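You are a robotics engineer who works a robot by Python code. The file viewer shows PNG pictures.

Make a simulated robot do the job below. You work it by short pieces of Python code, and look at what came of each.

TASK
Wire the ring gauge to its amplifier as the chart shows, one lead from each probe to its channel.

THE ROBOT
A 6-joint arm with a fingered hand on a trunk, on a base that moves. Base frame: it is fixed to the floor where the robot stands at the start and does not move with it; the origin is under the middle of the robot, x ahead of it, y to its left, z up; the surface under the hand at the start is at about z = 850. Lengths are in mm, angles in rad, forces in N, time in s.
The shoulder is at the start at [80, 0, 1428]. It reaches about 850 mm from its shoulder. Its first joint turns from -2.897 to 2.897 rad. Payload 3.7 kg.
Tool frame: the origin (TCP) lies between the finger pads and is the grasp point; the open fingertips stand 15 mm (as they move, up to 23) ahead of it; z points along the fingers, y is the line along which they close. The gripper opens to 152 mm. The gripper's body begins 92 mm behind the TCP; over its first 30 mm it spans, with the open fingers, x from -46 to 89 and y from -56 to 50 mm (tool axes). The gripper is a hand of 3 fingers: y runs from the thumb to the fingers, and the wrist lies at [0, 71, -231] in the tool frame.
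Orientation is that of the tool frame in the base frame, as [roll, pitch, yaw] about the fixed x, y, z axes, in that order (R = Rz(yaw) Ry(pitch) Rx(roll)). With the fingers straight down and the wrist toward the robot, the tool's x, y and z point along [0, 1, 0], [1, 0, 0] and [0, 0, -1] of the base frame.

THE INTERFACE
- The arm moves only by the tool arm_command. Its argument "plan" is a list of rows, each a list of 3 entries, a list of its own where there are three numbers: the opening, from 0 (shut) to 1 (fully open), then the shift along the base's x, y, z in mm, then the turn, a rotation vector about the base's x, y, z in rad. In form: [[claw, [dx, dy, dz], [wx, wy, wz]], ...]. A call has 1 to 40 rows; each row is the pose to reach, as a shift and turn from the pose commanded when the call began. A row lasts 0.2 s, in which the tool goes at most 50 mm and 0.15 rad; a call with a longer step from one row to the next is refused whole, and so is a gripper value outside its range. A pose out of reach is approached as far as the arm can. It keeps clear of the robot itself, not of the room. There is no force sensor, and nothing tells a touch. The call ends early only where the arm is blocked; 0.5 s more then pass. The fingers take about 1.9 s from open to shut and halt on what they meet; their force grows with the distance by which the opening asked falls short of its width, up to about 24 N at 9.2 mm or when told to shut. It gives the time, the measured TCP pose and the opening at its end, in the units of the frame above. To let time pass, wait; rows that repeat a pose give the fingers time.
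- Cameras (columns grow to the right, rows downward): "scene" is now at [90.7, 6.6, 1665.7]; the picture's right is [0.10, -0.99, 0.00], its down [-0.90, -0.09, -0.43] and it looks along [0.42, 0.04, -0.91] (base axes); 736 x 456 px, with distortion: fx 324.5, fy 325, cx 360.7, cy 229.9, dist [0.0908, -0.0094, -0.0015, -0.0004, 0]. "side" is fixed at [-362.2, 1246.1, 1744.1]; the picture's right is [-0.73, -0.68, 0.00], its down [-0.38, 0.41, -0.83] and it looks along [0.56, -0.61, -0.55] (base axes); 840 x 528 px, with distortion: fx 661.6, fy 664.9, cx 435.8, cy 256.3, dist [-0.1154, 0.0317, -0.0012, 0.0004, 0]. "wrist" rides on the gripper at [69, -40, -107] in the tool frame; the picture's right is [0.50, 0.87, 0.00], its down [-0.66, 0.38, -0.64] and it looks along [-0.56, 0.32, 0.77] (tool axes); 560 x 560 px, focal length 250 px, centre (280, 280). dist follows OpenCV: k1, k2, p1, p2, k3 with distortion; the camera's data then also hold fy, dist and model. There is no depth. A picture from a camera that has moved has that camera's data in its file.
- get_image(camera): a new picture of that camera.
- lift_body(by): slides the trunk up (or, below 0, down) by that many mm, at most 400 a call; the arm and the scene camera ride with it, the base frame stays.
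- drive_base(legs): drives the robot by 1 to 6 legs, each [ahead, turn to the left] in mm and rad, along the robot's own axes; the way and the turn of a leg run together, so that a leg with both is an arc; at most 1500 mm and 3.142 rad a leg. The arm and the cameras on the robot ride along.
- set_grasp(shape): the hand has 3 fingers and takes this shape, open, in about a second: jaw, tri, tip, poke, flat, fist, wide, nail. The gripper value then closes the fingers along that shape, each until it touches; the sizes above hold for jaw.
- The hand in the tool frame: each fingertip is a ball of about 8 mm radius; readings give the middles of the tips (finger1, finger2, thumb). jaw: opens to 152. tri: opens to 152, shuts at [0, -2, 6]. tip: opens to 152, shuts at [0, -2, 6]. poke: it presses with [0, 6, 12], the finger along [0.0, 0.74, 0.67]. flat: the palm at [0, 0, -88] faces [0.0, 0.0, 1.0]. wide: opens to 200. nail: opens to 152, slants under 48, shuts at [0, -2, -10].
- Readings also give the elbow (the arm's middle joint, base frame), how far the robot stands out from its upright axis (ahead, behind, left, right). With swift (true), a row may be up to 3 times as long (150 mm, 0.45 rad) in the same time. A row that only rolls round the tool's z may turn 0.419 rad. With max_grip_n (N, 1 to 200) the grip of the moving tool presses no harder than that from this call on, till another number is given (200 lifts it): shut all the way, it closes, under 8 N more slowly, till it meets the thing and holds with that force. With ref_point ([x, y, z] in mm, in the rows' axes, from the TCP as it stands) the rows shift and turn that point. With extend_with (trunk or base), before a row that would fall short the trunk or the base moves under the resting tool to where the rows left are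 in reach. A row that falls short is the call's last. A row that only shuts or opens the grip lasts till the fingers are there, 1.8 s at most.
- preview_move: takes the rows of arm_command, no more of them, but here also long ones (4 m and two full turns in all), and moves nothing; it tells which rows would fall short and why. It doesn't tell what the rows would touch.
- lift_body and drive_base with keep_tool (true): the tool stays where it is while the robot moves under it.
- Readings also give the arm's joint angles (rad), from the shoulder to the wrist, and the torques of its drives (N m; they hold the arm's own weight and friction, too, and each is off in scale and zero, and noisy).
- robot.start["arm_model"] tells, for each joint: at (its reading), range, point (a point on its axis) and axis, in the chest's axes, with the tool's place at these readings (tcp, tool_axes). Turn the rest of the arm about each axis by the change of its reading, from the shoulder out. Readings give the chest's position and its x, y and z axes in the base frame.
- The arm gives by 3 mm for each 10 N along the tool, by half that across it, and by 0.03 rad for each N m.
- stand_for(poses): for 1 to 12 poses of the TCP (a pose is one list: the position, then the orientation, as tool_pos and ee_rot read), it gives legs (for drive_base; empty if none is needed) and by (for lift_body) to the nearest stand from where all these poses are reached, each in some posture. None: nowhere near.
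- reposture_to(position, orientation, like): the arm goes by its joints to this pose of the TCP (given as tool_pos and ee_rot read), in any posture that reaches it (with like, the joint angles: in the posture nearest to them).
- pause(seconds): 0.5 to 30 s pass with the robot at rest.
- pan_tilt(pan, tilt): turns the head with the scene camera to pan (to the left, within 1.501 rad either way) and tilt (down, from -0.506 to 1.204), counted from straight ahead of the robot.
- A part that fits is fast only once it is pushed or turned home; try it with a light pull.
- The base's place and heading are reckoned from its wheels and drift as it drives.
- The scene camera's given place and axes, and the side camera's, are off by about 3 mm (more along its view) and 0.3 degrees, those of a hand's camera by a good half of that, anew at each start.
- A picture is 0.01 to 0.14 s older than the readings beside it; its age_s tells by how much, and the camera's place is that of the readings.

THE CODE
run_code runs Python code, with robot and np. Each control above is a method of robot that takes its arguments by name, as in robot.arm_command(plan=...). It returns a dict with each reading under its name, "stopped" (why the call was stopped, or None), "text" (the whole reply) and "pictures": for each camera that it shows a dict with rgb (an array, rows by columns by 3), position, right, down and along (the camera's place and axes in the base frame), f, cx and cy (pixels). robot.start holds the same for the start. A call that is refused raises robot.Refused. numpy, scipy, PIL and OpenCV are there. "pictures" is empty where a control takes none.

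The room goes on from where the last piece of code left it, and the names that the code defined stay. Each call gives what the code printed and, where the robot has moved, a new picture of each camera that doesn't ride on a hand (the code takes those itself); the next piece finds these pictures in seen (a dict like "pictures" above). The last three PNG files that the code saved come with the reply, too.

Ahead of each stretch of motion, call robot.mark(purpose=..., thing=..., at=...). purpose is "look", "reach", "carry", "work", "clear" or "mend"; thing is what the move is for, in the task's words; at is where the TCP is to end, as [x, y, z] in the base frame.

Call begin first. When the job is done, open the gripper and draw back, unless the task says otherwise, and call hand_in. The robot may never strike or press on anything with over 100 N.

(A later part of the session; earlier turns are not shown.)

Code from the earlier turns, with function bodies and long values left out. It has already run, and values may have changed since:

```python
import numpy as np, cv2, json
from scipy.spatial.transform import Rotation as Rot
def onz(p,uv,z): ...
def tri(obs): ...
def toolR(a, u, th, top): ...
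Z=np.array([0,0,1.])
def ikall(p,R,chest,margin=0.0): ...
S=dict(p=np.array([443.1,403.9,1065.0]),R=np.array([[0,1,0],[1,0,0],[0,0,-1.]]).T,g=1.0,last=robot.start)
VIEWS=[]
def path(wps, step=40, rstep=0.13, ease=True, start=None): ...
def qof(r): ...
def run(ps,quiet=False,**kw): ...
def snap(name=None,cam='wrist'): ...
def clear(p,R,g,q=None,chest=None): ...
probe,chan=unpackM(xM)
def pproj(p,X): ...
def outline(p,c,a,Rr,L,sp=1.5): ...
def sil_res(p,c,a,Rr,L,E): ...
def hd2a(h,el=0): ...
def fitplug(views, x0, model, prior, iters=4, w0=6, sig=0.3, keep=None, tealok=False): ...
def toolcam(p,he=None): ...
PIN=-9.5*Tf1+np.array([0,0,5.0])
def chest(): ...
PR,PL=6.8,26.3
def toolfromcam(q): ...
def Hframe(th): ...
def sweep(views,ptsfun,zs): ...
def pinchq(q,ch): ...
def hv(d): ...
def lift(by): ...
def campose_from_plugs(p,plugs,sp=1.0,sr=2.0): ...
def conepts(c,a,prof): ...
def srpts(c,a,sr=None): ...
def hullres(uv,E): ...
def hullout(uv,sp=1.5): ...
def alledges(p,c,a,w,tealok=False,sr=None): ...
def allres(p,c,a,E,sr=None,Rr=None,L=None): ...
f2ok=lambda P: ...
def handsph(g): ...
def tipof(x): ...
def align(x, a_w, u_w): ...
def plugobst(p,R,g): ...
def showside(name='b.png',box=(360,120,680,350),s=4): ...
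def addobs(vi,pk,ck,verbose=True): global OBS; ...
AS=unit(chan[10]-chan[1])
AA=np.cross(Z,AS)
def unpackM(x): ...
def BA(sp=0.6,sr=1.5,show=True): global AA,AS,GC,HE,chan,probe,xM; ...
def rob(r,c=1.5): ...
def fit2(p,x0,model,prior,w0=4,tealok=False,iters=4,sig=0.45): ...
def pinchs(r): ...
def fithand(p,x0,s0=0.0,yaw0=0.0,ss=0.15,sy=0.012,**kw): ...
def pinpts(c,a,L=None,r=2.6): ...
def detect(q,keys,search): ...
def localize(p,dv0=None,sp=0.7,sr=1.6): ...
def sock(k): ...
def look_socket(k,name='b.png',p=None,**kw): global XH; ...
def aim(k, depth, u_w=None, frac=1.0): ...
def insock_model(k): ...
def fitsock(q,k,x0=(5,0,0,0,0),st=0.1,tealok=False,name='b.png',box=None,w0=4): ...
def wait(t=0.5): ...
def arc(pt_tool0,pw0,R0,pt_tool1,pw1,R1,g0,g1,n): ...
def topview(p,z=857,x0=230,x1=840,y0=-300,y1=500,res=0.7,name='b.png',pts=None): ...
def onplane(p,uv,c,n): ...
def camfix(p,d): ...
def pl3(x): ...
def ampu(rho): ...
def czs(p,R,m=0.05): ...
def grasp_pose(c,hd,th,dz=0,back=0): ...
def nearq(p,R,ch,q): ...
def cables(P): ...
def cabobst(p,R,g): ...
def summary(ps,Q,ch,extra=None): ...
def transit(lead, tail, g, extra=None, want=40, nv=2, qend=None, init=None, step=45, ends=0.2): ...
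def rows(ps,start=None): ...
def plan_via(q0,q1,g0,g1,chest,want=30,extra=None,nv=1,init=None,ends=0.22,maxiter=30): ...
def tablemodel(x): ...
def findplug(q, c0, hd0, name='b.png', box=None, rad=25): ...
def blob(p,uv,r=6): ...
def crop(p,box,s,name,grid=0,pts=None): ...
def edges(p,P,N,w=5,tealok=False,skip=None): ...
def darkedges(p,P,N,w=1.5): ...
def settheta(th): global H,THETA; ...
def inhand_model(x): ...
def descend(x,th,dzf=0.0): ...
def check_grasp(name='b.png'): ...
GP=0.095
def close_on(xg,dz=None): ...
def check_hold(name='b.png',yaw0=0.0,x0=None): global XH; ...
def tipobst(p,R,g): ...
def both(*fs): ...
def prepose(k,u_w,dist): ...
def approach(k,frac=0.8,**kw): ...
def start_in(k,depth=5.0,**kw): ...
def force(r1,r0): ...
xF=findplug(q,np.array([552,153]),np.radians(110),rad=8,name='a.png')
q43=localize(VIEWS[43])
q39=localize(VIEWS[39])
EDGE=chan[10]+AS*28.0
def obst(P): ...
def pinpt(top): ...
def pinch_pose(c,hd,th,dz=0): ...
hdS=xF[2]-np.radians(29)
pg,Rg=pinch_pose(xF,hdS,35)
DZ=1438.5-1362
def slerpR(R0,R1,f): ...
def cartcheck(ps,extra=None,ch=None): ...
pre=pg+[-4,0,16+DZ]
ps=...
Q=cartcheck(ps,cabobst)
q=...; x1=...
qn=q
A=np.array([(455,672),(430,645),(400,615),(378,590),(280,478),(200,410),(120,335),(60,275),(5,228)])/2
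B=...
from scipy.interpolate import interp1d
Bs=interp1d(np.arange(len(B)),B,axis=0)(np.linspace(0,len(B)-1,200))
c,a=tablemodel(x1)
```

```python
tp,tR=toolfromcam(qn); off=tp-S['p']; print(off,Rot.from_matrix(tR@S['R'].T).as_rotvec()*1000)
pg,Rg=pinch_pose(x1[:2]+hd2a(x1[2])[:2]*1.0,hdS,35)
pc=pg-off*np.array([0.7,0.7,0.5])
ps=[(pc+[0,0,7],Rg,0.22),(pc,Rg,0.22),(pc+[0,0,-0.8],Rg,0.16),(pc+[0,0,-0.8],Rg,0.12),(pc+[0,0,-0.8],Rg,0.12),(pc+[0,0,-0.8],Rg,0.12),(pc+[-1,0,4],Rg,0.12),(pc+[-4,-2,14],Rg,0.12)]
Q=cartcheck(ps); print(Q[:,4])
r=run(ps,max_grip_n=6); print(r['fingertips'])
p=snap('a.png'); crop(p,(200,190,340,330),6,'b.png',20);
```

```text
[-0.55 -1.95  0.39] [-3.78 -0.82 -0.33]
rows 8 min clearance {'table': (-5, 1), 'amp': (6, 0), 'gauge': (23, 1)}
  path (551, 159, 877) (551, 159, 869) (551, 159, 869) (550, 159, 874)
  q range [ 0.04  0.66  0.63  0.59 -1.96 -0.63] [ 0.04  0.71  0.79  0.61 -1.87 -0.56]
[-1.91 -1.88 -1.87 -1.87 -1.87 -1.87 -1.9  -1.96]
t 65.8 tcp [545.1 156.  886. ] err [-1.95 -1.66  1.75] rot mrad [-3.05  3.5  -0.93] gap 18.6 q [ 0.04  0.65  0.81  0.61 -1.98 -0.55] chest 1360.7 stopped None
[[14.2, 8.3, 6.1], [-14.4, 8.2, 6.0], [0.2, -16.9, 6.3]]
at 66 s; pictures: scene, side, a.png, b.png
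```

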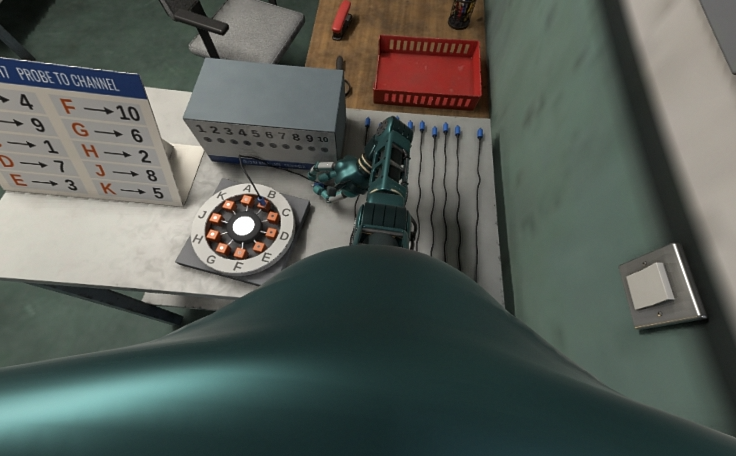

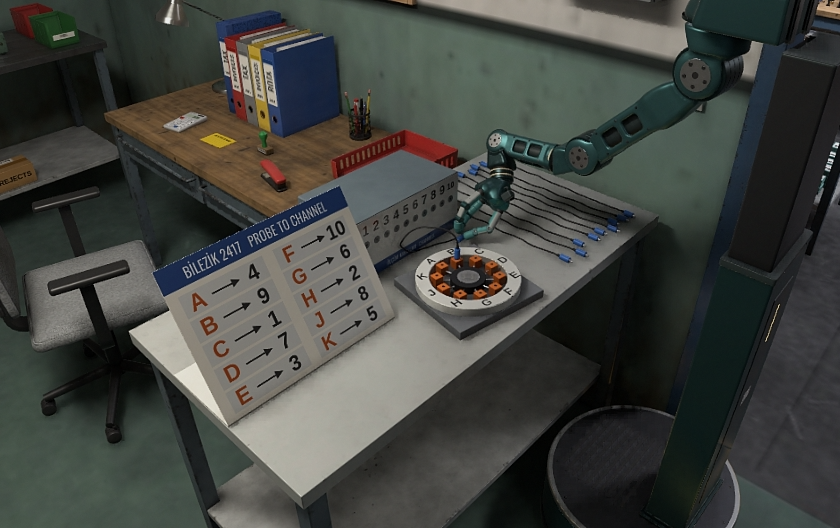

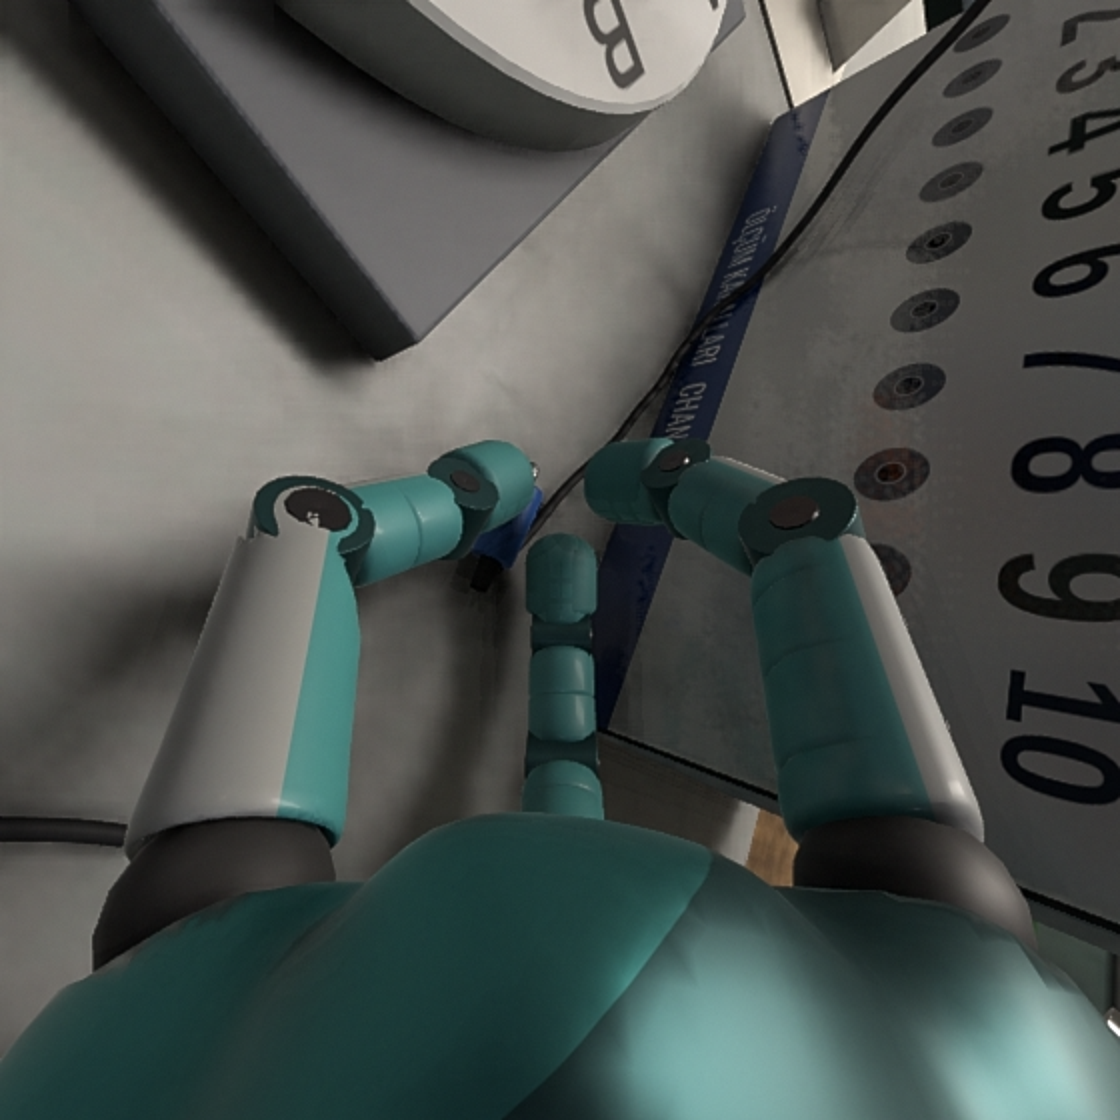

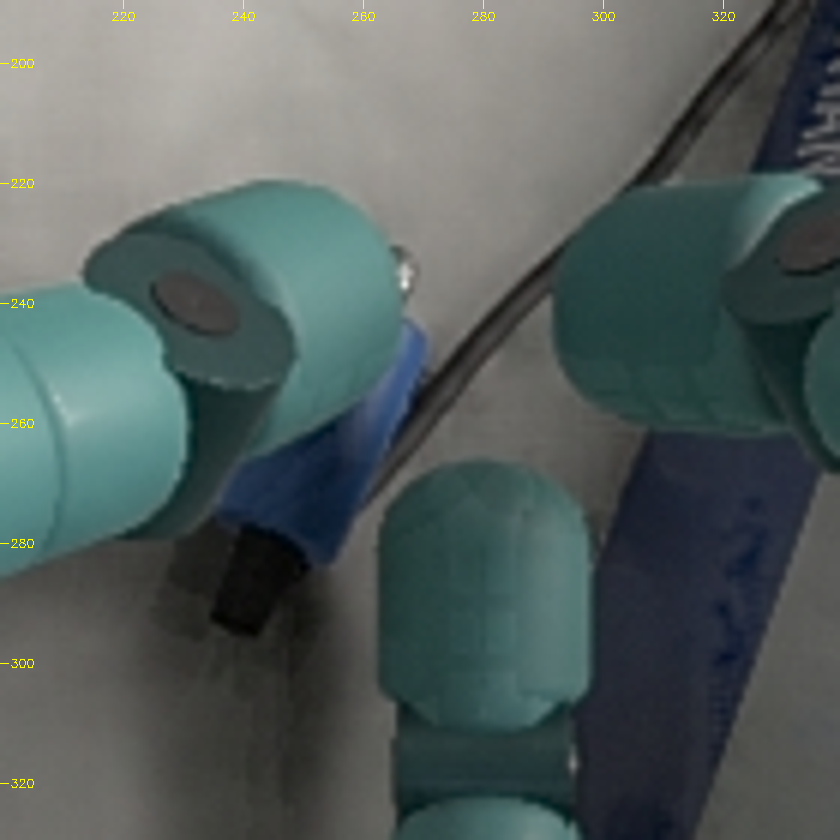

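```python
qn=localize(p); x2=findplug(qn,x1,np.radians(83),rad=8)
for hd in (x2[2],hdS):
    pg,Rg=grasp_pose(x2,hd,35); print(np.degrees(hd),{k:round(v,1) for k,v in clear(pg,Rg,0.18).items() if v<40},czs(pg,Rg,0.02))
tp,tR=toolfromcam(qn); off=tp-S['p']; print(off)
```

```text
loc [1, 2, 3, 4, 5, 6, 7, 8] dv [-1.24 -0.56  0.27  0.28  0.04  1.84] maxres 0.18
  plug [548.4  160.27] hd 91.2 (44, 21) 0.221 | free fit [549.56 161.05 855.48] [92.95  2.48] sd z 1.1
91.24627944004192 {'table': np.float64(-3.1), 'amp': np.float64(0.4), 'gauge': np.float64(31.5)} (1320, 1320)
77.91483643336154 {'table': np.float64(-3.1), 'amp': np.float64(11.8), 'gauge': np.float64(26.9)} (1350, 1380)
[-1.61 -1.62  0.45]
at 66 s; pictures: b.png
```

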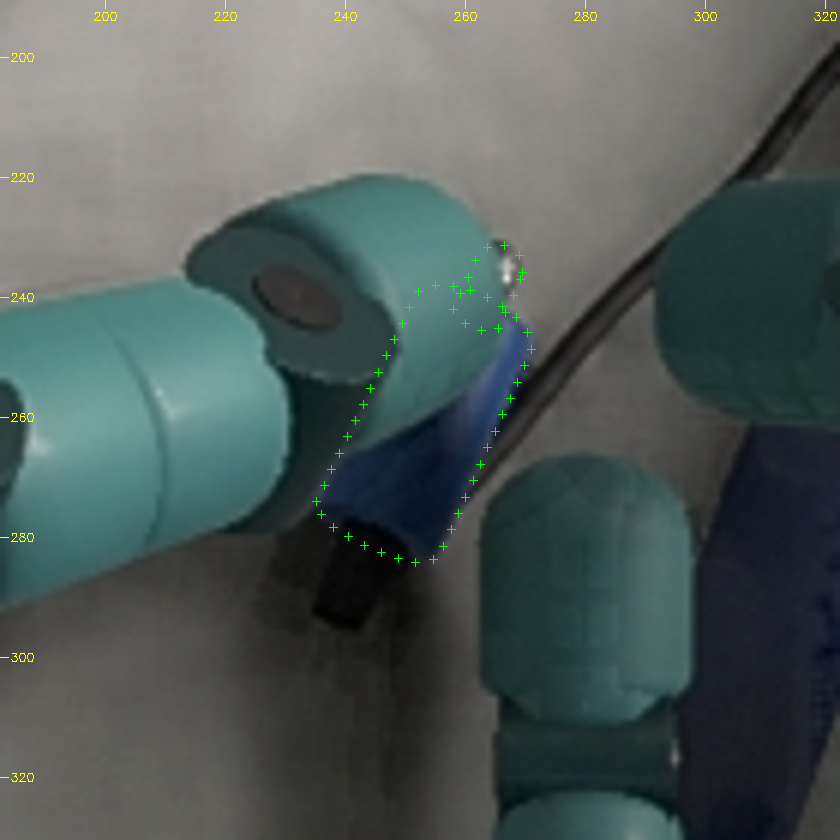

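```python
settheta(35)
hd=np.radians(80)
pg,Rg=pinch_pose(x2[:2]-hd2a(x2[2])[:2]*5.5,hd,35); pc=pg-off*np.array([0.7,0.7,0.5])
ps=[(pc+[-1,0,12],Rg,0.21),(pc+[0,0,6],Rg,0.21),(pc,Rg,0.21),(pc+[0,0,-0.8],Rg,0.14),(pc+[0,0,-0.8],Rg,GP),(pc+[0,0,-0.8],Rg,GP),(pc+[0,0,-0.8],Rg,GP)]
Q=cartcheck(ps); print(Q[:,4])
r=run(ps,max_grip_n=6); print(r['fingertips'],r['joint torques'])
XH=np.array([5.5,0,-2,0,0]); check_hold(yaw0=0.08)
```

```text
rows 7 min clearance {'table': (-4, 2), 'amp': (6, 1), 'gauge': (26, 2)}
  path (548, 157, 882) (549, 157, 870) (549, 157, 869) (549, 157, 869)
  q range [ 0.04  0.71  0.54  0.57 -1.94 -0.68] [ 0.04  0.75  0.68  0.58 -1.85 -0.63]
[-1.94 -1.9  -1.86 -1.85 -1.85 -1.85 -1.85]
t 68.4 tcp [549.8 156.1 870.4] err [-0.09 -1.13  0.98] rot mrad [ 0.08  2.22 -0.15] gap 16.7 q [ 0.04  0.75  0.56  0.57 -1.87 -0.68] chest 1360.7 stopped None
[[9.6, 5.2, 4.3], [-14.4, 8.2, 6.0], [-0.1, -16.0, 5.9]] [-0.2, 10.8, 0.83, 4.54, 0.42, -0.33, 0.21]
  held [ 7.4   0.84 -3.09] [ 5.99 -4.19] (44, 18) 0.212 tips [[9.6, 5.2, 4.3], [-14.4, 8.2, 6.0], [-0.1, -16.0, 5.9]] 16.7
at 68 s; pictures: scene, side, b.png
```

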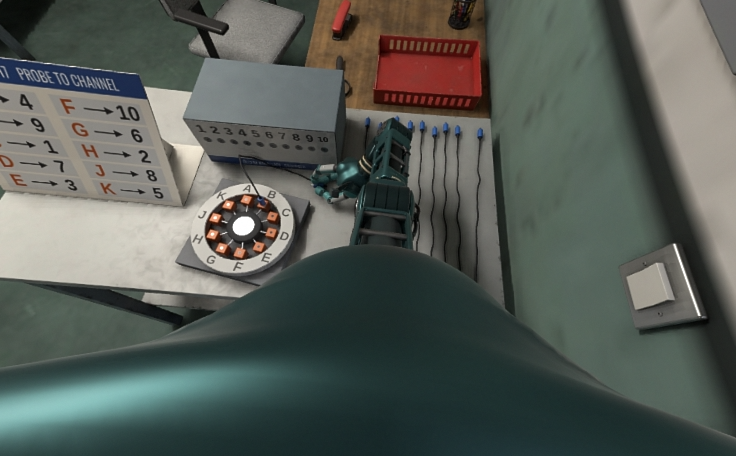

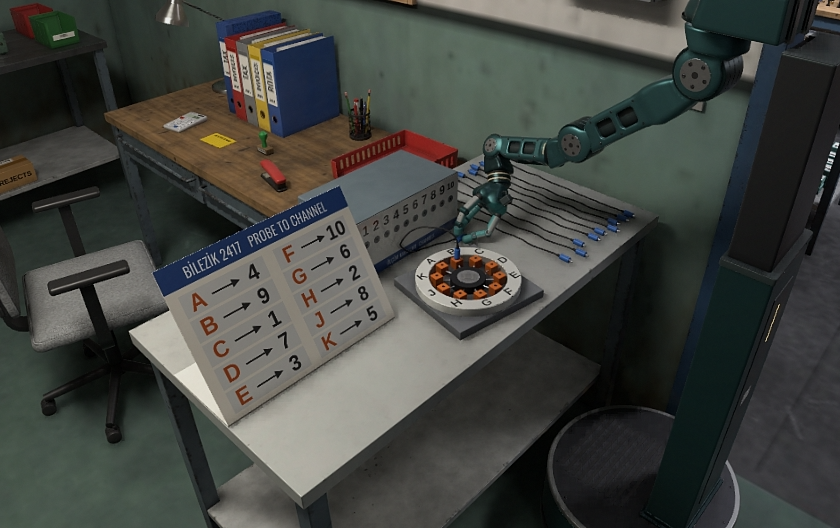

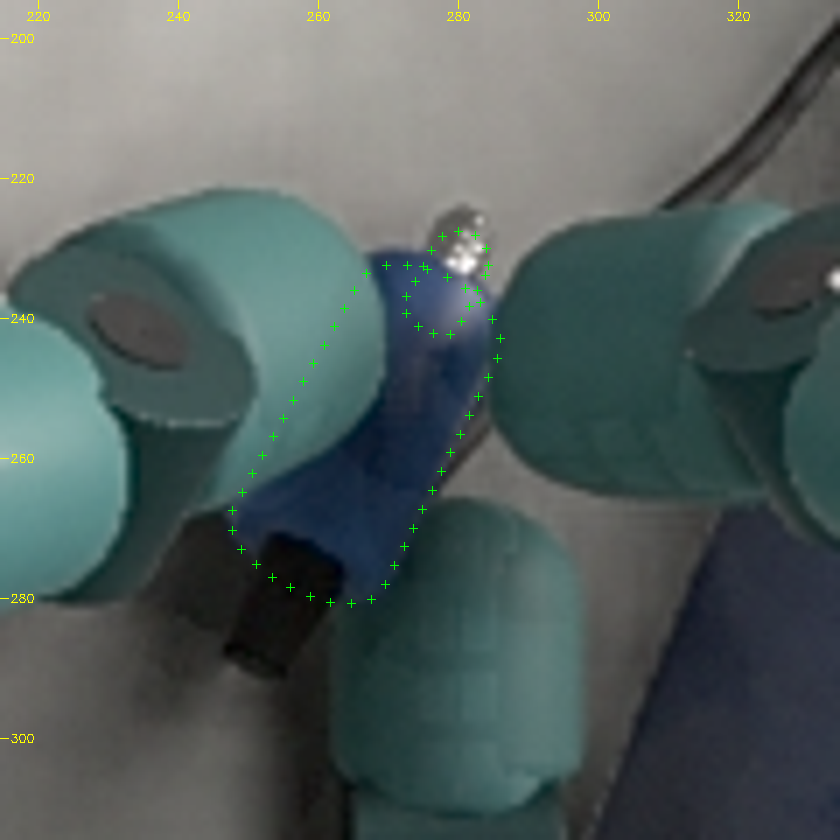

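```python
p=VIEWS[-1]
for y0 in (0.08,0.17,0.24):
    x,E,info=fithand(p,XH,yaw0=y0); tc=toolcam(p); print(x[:3],np.degrees(x[3:]),info['n'],info['mad'],pproj(tc,tipof(x)[0]-tipof(x)[1]*2.65))
UE=ampu(45)
def edgepose(th,h,xin=7.0,yaw=0.0,lat=0.0,pt=None):
    # pinch line h above the edge's apex, xin behind the face; hand tilted th to the edge, turned by -yaw so the plug runs along it
    R=Rot.from_rotvec(-yaw*UE).as_matrix()@toolR(AA,UE,th,'f1'); return EDGE+AA*xin+UE*h+np.cross(UE,AA)*lat-R@(PIN if pt is None else pt),R
for th,h in ((35,18),(35,9.8),(12,0),(0,0)):
    pp,RR=edgepose(th,h,yaw=0.1); print(th,h,pp,czs(pp,RR),{k:round(v,1) for k,v in clear(pp,RR,0.095).items() if v<40},ikall(pp,RR,chest()))
```

```text
[ 7.4   0.84 -3.08] [ 6.   -4.16] (44, 18) 0.21 [[280.18 231.83]]
[ 7.71  1.49 -2.57] [10.36 -0.52] (45, 19) 0.216 [[280.6  228.74]]
[ 7.57  1.67 -2.38] [12.57  1.44] (46, 17) 0.23 [[280.61 227.74]]
35 18 [ 608.27   96.45 1030.36] (1000, 1470) {'amp': np.float64(13.5)} [array([ 0.14,  0.22,  1.79,  1.28, -1.3 ,  1.1 ])]
35 9.8 [ 608.17  102.25 1024.56] (1000, 1470) {'amp': np.float64(7.6)} [array([ 0.13,  0.21,  1.77,  1.28, -1.28,  1.08])]
12 0 [ 603.8   109.63 1017.71] (1000, 1470) {'amp': np.float64(0.7)} [array([-0.07,  0.02,  1.8 ,  1.3 , -0.73,  0.71]), array([-0.07,  0.02,  1.8 , -1.84,  0.73, -2.43])]
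0 0 [ 601.72  110.34 1017.27] (1000, 1470) {'amp': np.float64(0.7)} [array([-0.19, -0.02,  1.71,  1.57, -0.43,  0.29]), array([-0.19, -0.02,  1.71, -1.57,  0.43, -2.85])]
at 68 s; pictures: none, as the robot has not moved
```

```python
XH=np.array([7.7,1.5,-2.5,np.radians(11),0])
pe,Re=edgepose(35,17,yaw=0.14)
p0,R0=S['p'].copy(),S['R'].copy(); pin0=p0+R0@PIN; pin1=pe+Re@PIN
def bez(P,f):
    P=[np.array(x,float) for x in P]
    while len(P)>1: P=[a+(b-a)*f for a,b in zip(P,P[1:])]
    return P[0]
def curve(ctrl,R0,R1,g0,g1,pt,step=35,rstep=0.13,rf=lambda f:f,gf=lambda f:f):
    # Bezier path of the tool point pt, with the turn following rf
    F=np.linspace(0,1,200); at=lambda f:(lambda R:(bez(ctrl,f)-R@pt,R,g0+(g1-g0)*gf(f)))(slerpR(R0,R1,rf(f)))
    Ps=[at(f) for f in F]
    ds=[max(np.linalg.norm(b[0]-a[0])/step,Rot.from_matrix(b[1]@a[1].T).magnitude()/rstep) for a,b in zip(Ps,Ps[1:])]
    cum=np.r_[0,np.cumsum(ds)]; L=cum[-1]; n=int(np.ceil(L+1)); v=np.ones(n); v[0]=0.55; v[-1]=0.45
    return [at(f) for f in np.interp(np.cumsum(v)/v.sum()*L,cum,F)]
def smooth(a,b): return lambda f:(lambda t:t*t*(3-2*t))(np.clip((f-a)/(b-a),0,1))
def lin(a,b): return lambda f:float(np.clip((f-a)/(b-a),0,1))
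ps=curve([pin0,pin0+[-12,-15,70],np.array([525,100,1045.]),pin1+[-25,-10,12],pin1],R0,Re,GP,GP,PIN,rf=lin(0.02,0.85))
Q=cartcheck(ps,tipobst); print(Q[:5,4])
if np.abs(Q[:,4]).max()<1.99:
    robot.mark(purpose='mend',thing='plug of the lead from probe B, to the amplifier edge for a three-finger grip',at=pe.tolist())
    r=run(ps); print(r['fingertips'])
    p=snap('a.png'); check_hold(yaw0=0.17)
```

```text
no ik at row 1 [545.87 148.62 901.49]
no ik at row 2 [544.21 142.39 921.43]
no ik at row 3 [543.31 135.76 941.16]
no ik at row 4 [543.39 129.01 960.  ]
no ik at row 5 [544.59 122.37 977.41]
joint step 6 1.0171645736682855
rows 15 min clearance {'table': (11, 0), 'amp': (13, 14), 'gauge': (31, 0), 'tip': (20, 14)}
  path (548, 154, 882) (544, 142, 921) (543, 129, 960) (546, 116, 992) (555, 105, 1017) (567, 97, 1031) (583, 93, 1035) (608, 97, 1029)
  q range [ 0.05  0.18  0.71  0.62 -2.   -0.59] [ 0.24  0.69  1.87  1.36 -1.28  1.18]
[-1.95 -1.95 -1.95 -1.95 -1.95]
at 68 s; pictures: none, as the robot has not moved
```

```python
ps=curve([pin0,pin0+[-6,-10,22],np.array([530,115,900.]),np.array([525,95,1075.]),pin1+[-28,-10,12],pin1],R0,Re,GP,GP,PIN,rf=lin(0.0,0.7))
Q=cartcheck(ps,tipobst); print(Q[:,4])
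ok=all(ikall(p_,R_,chest(),0.015) for p_,R_,_ in ps)
if ok:
    robot.mark(purpose='mend',thing='plug of the lead from probe B, to the amplifier edge for a three-finger grip',at=pe.tolist())
    r=run(ps); print(r['fingertips'])
    p=snap('a.png'); check_hold(yaw0=0.17)
```

```text
rows 16 min clearance {'table': (1, 0), 'amp': (13, 15), 'gauge': (29, 1), 'tip': (15, 0)}
  path (549, 155, 872) (546, 146, 886) (543, 134, 907) (541, 122, 935) (542, 111, 967) (546, 101, 998) (555, 95, 1022) (594, 93, 1035)
  q range [ 0.05  0.1   0.63  0.62 -1.97 -0.61] [ 0.23  0.71  1.98  1.35 -1.28  1.19]
[-1.89 -1.93 -1.96 -1.97 -1.97 -1.95 -1.91 -1.86 -1.79 -1.71 -1.62 -1.53 -1.42 -1.33 -1.31 -1.28]
t 72.1 tcp [ 608.9   96.2 1029. ] err [ 0.65 -0.92 -0.62] rot mrad [-1.11  1.24  0.86] gap 12.4 q [ 0.13  0.22  1.8   1.25 -1.29  1.15] chest 1360.7 stopped None
[[12.4, 7.1, 4.9], [-13.9, 8.2, 6.8], [0.1, -16.0, 6.7]]
  held [ 8.57  1.6  -3.61] [10.23 -5.62] (54, 32) 0.185 tips [[12.4, 7.1, 4.9], [-13.9, 8.2, 6.8], [0.1, -16.0, 6.7]] 12.4
at 72 s; pictures: scene, side, a.png, b.png
```

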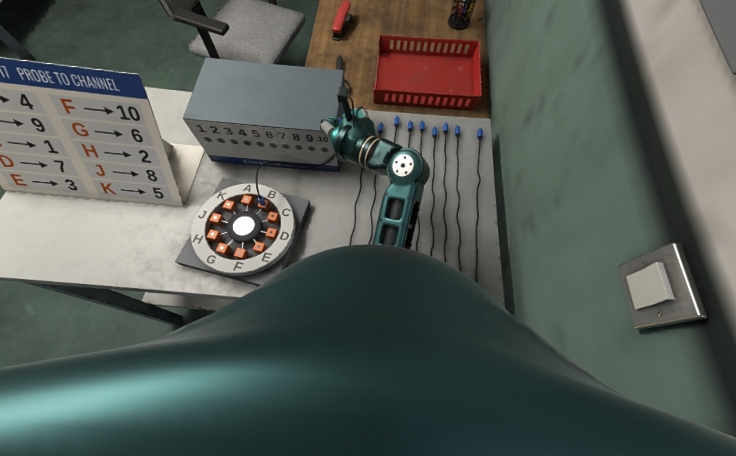

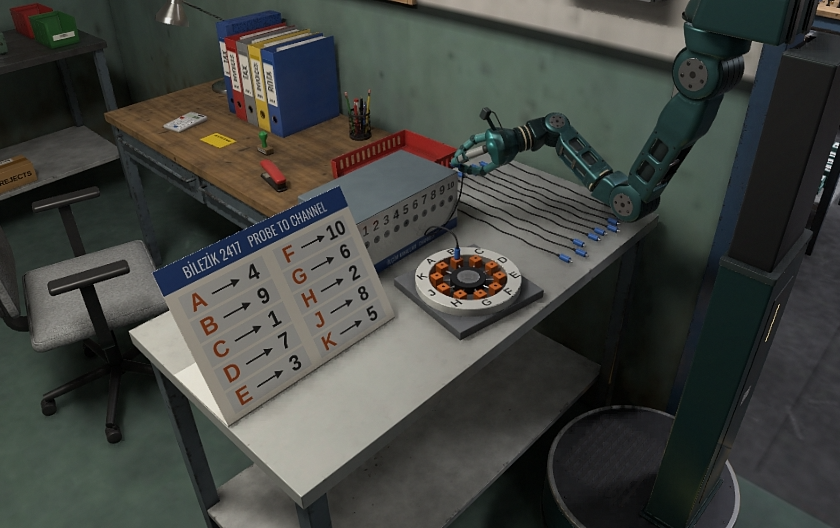

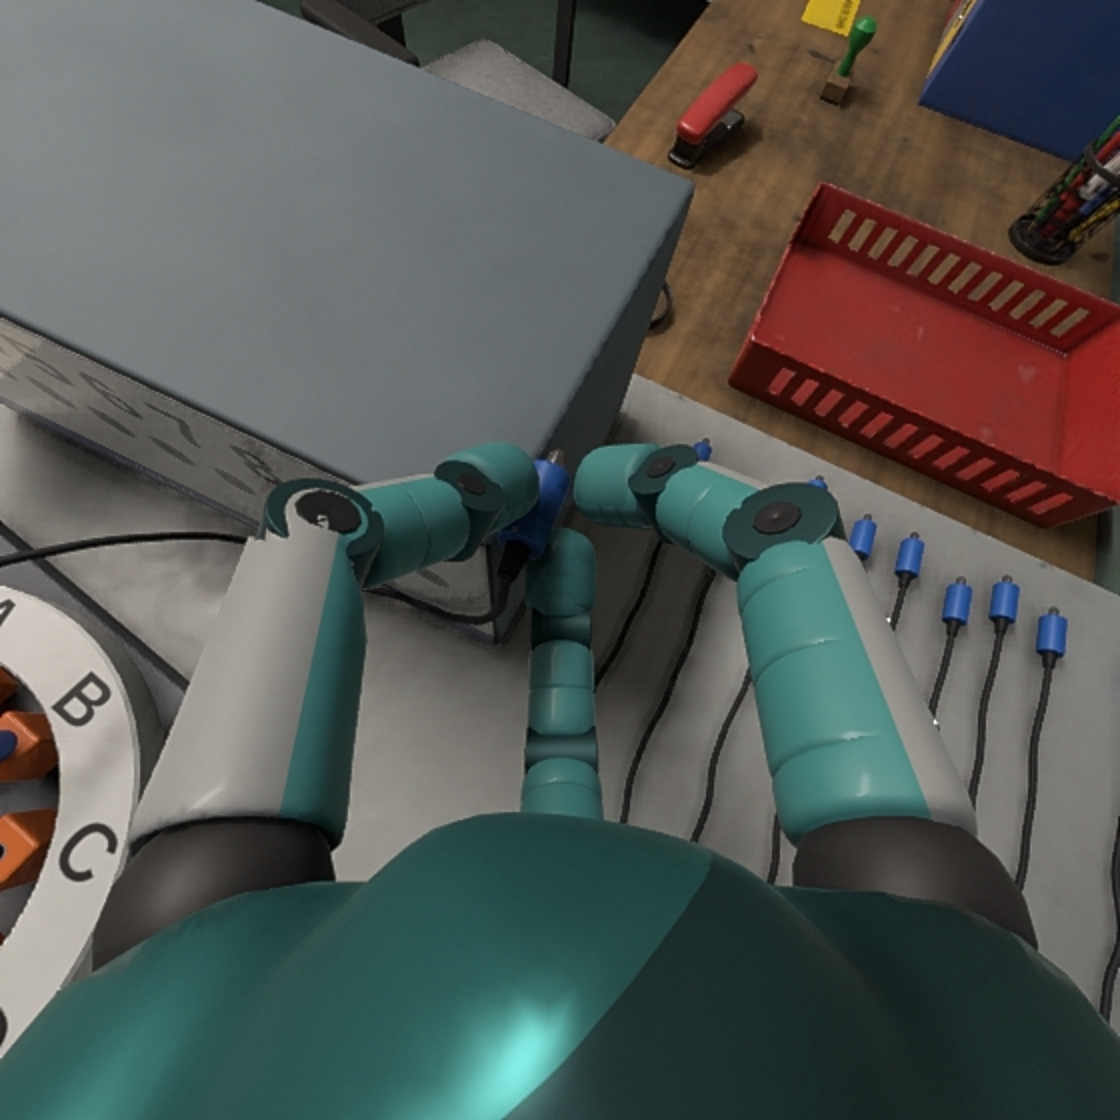

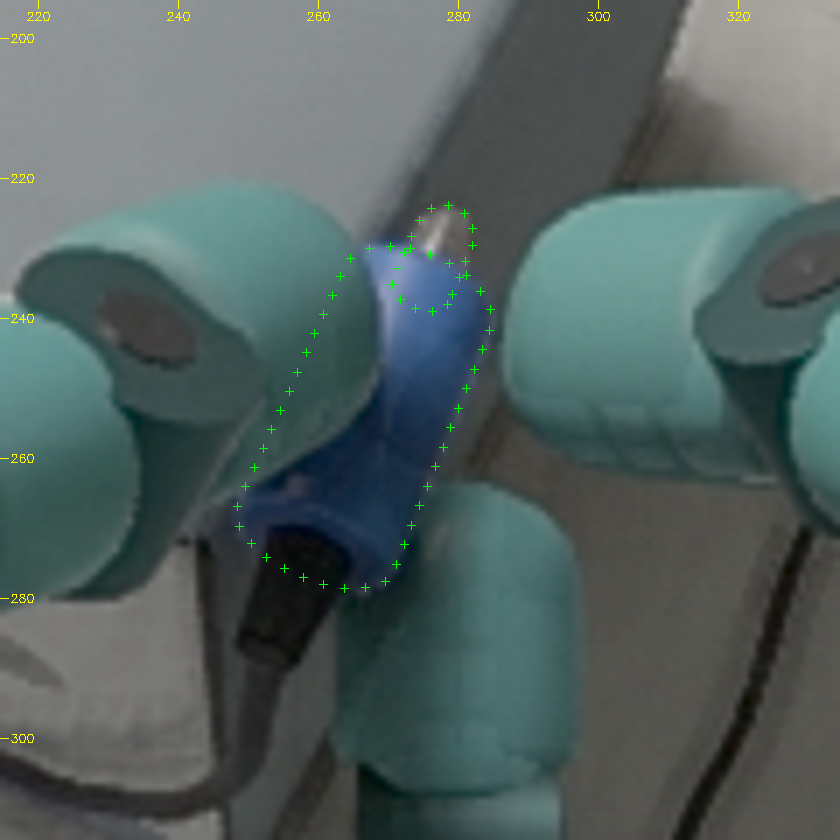

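```python
p=VIEWS[-1]; qn=localize(p)
pts=np.vstack([[EDGE+AA*t for t in np.arange(0,181,10)],[EDGE-AS*t for t in np.arange(10,200,10)],[EDGE-Z*t for t in np.arange(10,161,10)]])
crop(qn,(120,70,370,340),5,'b.png',20,pproj(qn,pts))
tp,tR=toolfromcam(qn); print(tp-S['p'],qn['position'])
c,a=inhand_model(XH)[:2]; cw=tp+tR@c; aw=tR@a; SE=np.cross(UE,AA)
B=np.c_[AA,SE,UE]; print('centre',(cw-EDGE)@B,'axis',aw@B,'rear',(cw-aw*13.15-EDGE)@B,'front',(cw+aw*13.15-EDGE)@B)
```

```text
loc: none
[-0.82 -1.68  0.03] [ 552.78   82.94 1151.39]
centre [14.83 -0.79 14.58] axis [ 0.99  0.04 -0.1 ] rear [ 1.76 -1.3  15.89] front [27.9  -0.29 13.26]
at 72 s; pictures: b.png
```

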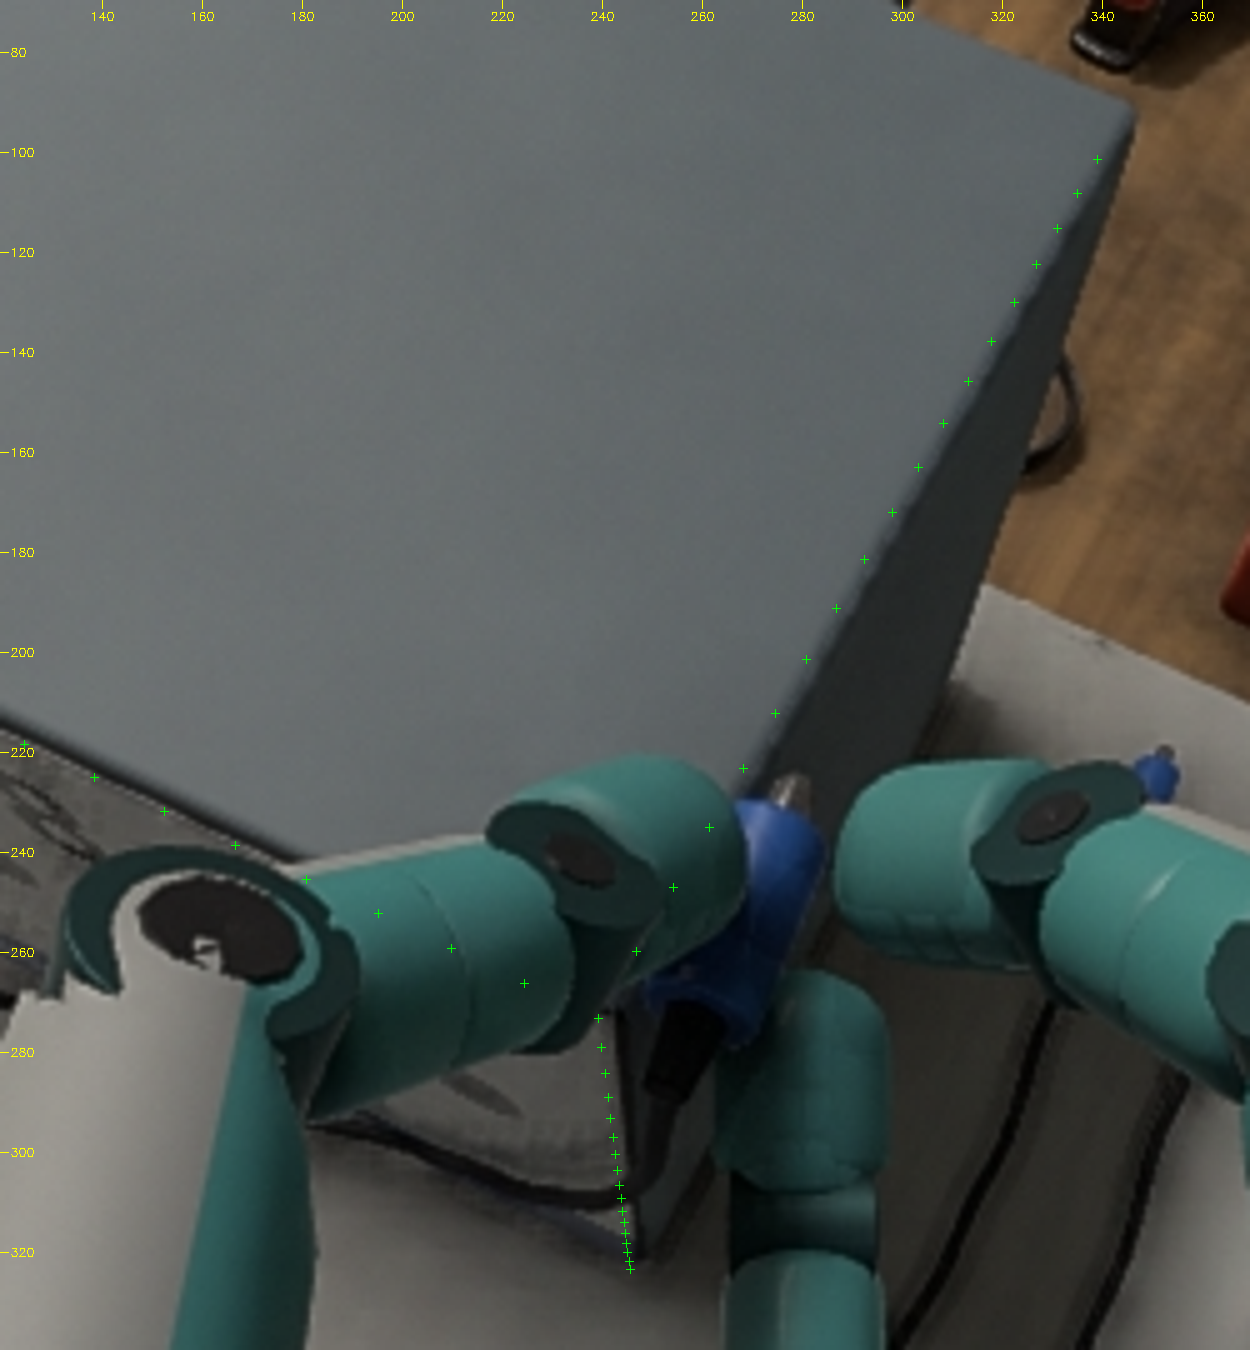

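```python
def rowedge(p,v,u0,w=6,ch=None):
    im=p['rgb'].astype(float).mean(2) if ch is None else p['rgb'][:,:,ch].astype(float)
    r=im[v-1:v+2,int(u0)-w:int(u0)+w+1].mean(0); d=np.abs(np.diff(r)); d=np.where(d>0.25*d.max(),d,0)
    return int(u0)-w+0.5+(d*np.arange(len(d))).sum()/d.sum(),r
def amp2(X): X=np.atleast_2d(X)-chan[10]; return np.c_[X@AS,X[:,2]+chan[10][2]]
L=[]
for name,qq,vs in (('43',q43,range(115,160,10)),('39',q39,range(105,140,10)),('now',qn,range(130,215,15))):
    line=pproj(qq,np.array([EDGE+AS*1.5+AA*t for t in np.linspace(0,200,50)])); o=np.argsort(line[:,1]); sl=[]
    for v in vs:
        u,r=rowedge(qq,v,np.interp(v,line[o,1],line[o,0]),ch=1)
        X=onz(qq,np.array([u,v]),1010.0)[0]; sl.append(amp2(X)[0,0])
    print(name,'side offset at z=1010:',np.round(sl,2),'camera',amp2(qq['position'])[0], np.round(r))
```

```text
43 side offset at z=1010: [26.44 26.48 26.47 26.6  26.34] camera [ -66.84 1052.67] [102. 101. 101. 103. 106.  49.  35.  37.  38.  38.  37.  37.  37.]
39 side offset at z=1010: [27.35 27.22 27.18 27.39] camera [ -66.43 1057.04] [94. 94. 95. 97. 88. 38. 31. 34. 33. 33. 34. 33. 33.]
now side offset at z=1010: [28.95 29.43 29.27 29.37 29.26 29.29] camera [  60.96 1151.39] [96. 96. 95. 90. 84. 75. 71. 62. 47. 39. 40. 40. 39.]
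at 72 s; pictures: none, as the robot has not moved
```

```python
EDGE=chan[10]+AS*29.6; EDGE[2]=1009.6
SE=np.cross(UE,AA); EB=np.c_[AA,SE,UE]
def fitfree(p,x0,name='b.png',sig=(3,0.6,3,0.08,0.2),box=(215,195,335,315)):
    tc=toolcam(p); x0=np.array(x0,float); best=None
    for du,dp in ((0,0),(3,0),(0,-0.15),(3,-0.15),(6,-0.3)):
        xs=x0+[0,0,du,0,dp]
        try: x,E,info=fit2(tc,xs,inhand_model,lambda x:np.array([(x[0]-x0[0])/sig[0],(x[1]-x[0]*np.tan(x[3]))/sig[1],(x[2]-xs[2])/sig[2]/2,(x[3]-x0[3])/sig[3],(x[4]-xs[4])/sig[4]]),tealok=f2ok,w0=6,iters=5)
        except Exception as e: continue
        sc=sum(info['n'])/(info['mad']+0.1)
        if best is None or sc>best[0]: best=(sc,x,info)
    x,info=best[1:]; c,a=inhand_model(x)[:2]; pc=c-a*((c[2]-5)/a[2])
    print('  plug',x[:3],np.degrees(x[3:]),info['n'],info['mad'],'| at tip plane: t %.1f s %.1f'%(pc[:2]@hv(30)[:2],pc[:2]@hv(-60)[:2]),'from rear %.1f'%(PL/2-(c-pc)@a),'tilt to z %.1f'%np.degrees(np.arccos(a[2])))
    if name: crop(tc,box,7,name,20,np.vstack([outline(tc,c,a,PR,PL,3)[0],hullout(pproj(tc,pinpts(c,a)),2.5)[0]]))
    return x
off=np.array([-0.4,-1.4,-0.2])
ps=[]
for th,h,yw,xi in ((31,12.5,0.17,8.5),(28,9.5,0.17,9),(24,7,0.15,9),(21,4.5,0.13,9.5)):
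    pp,RR=edgepose(th,h,xin=xi,yaw=yw); ps.append((pp-off,RR,GP))
r0=S['last']; r=run(ps,max_grip_n=6); print(r['fingertips'],force(r,r0)@EB)
p=snap(); x=fitfree(p,XH+[0,0,2,0,-0.1])
```

```text
t 73.4 tcp [ 608.   104.4 1023.1] err [-0.43 -1.6   2.46] rot mrad [ 2.67 -3.19 -3.97] gap 12.4 q [ 0.01  0.08  1.84  1.21 -0.94  0.95] chest 1360.7 stopped None
[[12.4, 7.1, 4.9], [-13.7, 6.9, 6.9], [0.1, -16.0, 6.7]] [ 0.87 -1.95 -3.76]
  plug [ 8.69  1.99 -1.45] [  8.   -12.42] (54, 25) 0.184 | at tip plane: t -9.0 s 0.8 from rear 4.5 tilt to z 23.7
at 73 s; pictures: scene, side, b.png
```

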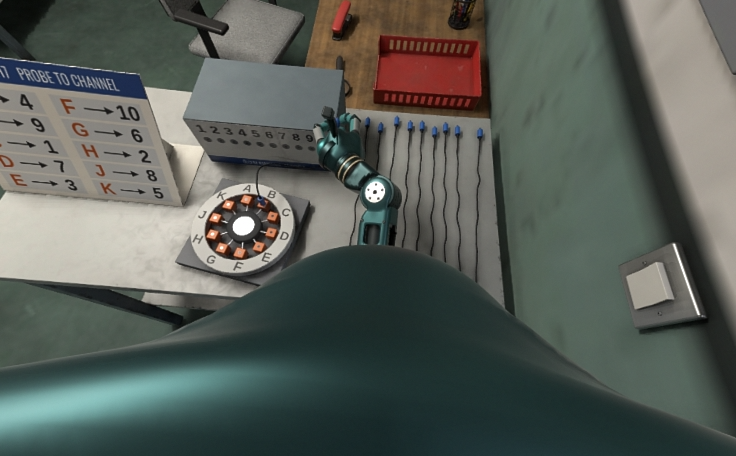

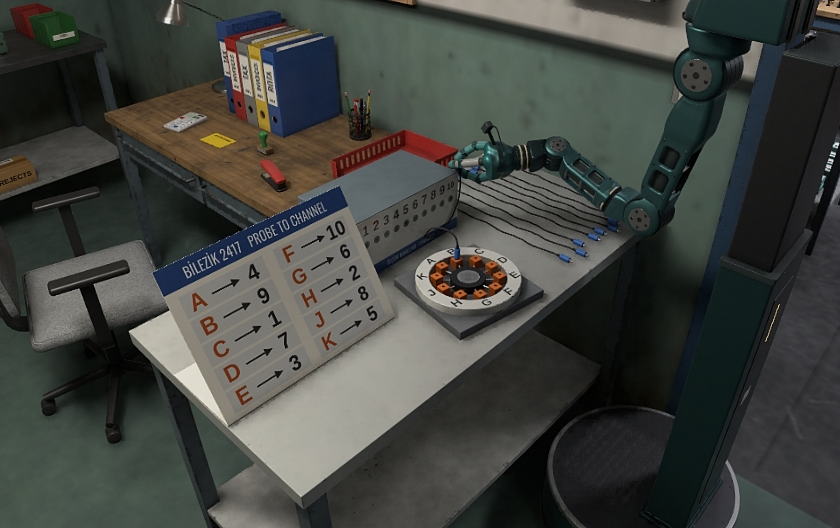

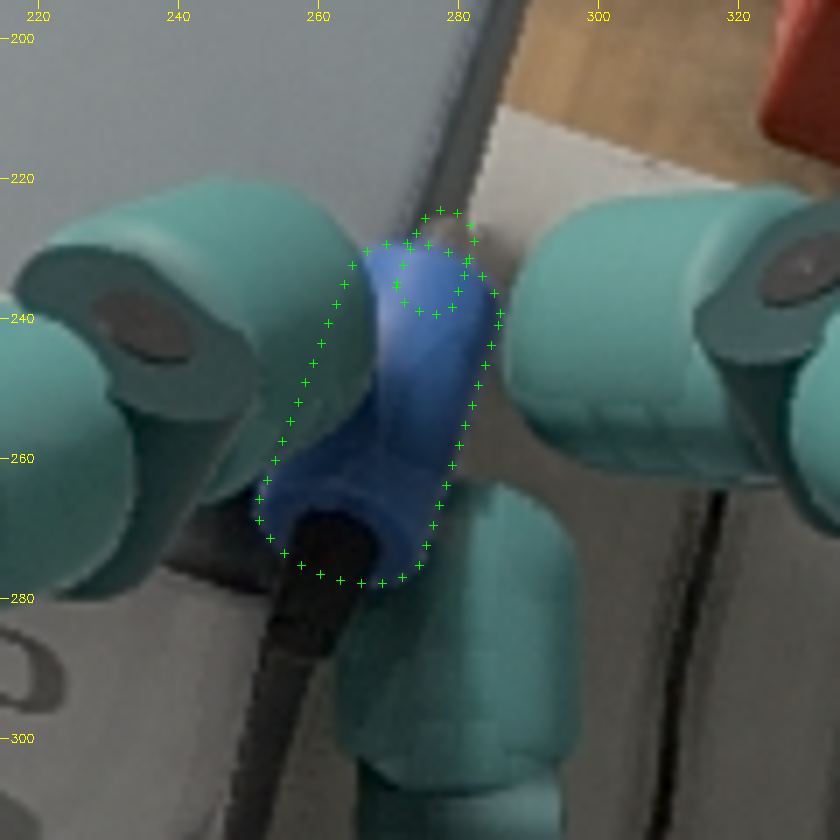

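```python
XH=x
ps=[]
for th,h,yw,xi in ((18,2.2,0.11,10),(15,0,0.09,10.5),(12,-2.0,0.07,11)):
    pp,RR=edgepose(th,h,xin=xi,yaw=yw); ps.append((pp-off,RR,GP))
r=run(ps,max_grip_n=6); print(r['fingertips'],force(r,r0)@EB)
p=snap(); x=fitfree(p,XH+[0,0,3,0,-0.12])
```

```text
t 74.2 tcp [ 607.5  109.1 1016.2] err [-0.7  -1.75  0.36] rot mrad [ 4.31  2.43 -2.77] gap 12.9 q [-0.05  0.03  1.76  1.37 -0.75  0.64] chest 1360.7 stopped None
[[13.4, 7.1, 5.6], [-12.0, 6.8, 5.8], [-0.1, -15.5, 6.5]] [-2.56 -0.92 -1.45]
  plug [10.27  1.89  5.8 ] [  7.31 -18.89] (47, 0) 0.175 | at tip plane: t -0.3 s 1.3 from rear 7.8 tilt to z 17.4
at 74 s; pictures: scene, side, b.png
```

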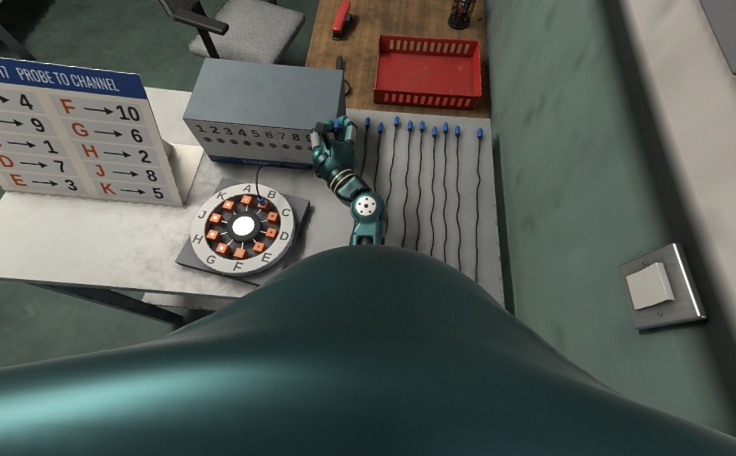

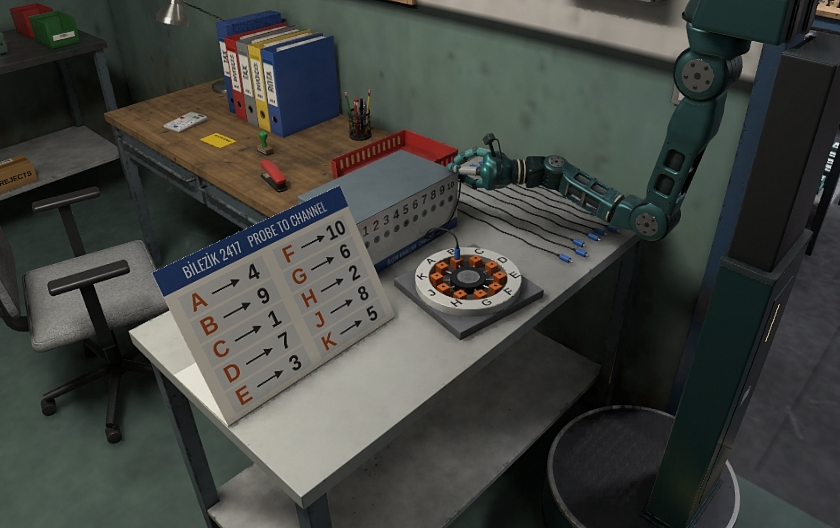

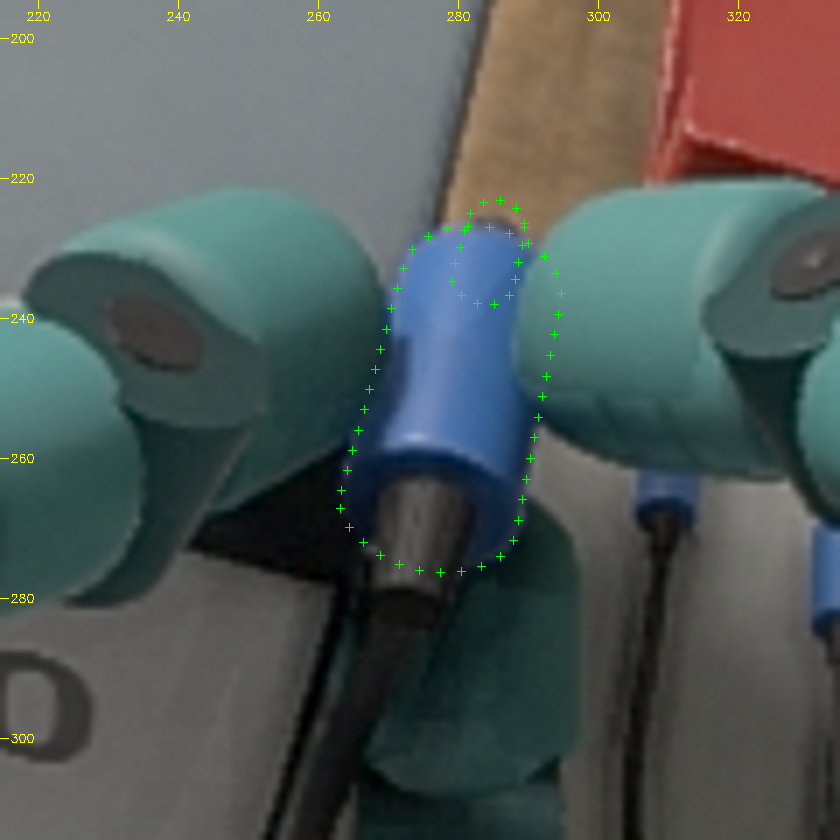

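```python
XH=x; pp,RR=S['p'].copy(),S['R'].copy(); GT=0.03
r=run([(pp+UE*0.7,RR,GT),(pp+UE*1.0,RR,GT),(pp+UE*1.0,RR,GT),(pp+UE*4-AA*2,RR,GT),(pp+UE*8-AA*16,RR,GT)],max_grip_n=18); print(r['fingertips'])
p=snap(); x=fitfree(p,XH+[0,0,0,0,-0.05]); crop(p,(245,210,315,295),12,'a.png',10);
```

```text
t 76.0 tcp [ 590.6  103.7 1020.8] err [-1.69 -1.24 -0.69] rot mrad [ 6.27  3.23 -1.89] gap 13.0 q [-0.03 -0.02  1.84  1.35 -0.77  0.67] chest 1360.7 stopped None
[[11.4, 5.8, 4.9], [-9.8, 5.8, 4.8], [-0.2, -13.1, 5.1]]
  plug [9.94 1.36 5.85] [  6.82 -22.94] (40, 0) 0.159 | at tip plane: t -0.0 s 0.8 from rear 8.2 tilt to z 13.4
at 76 s; pictures: scene, side, b.png, a.png
```

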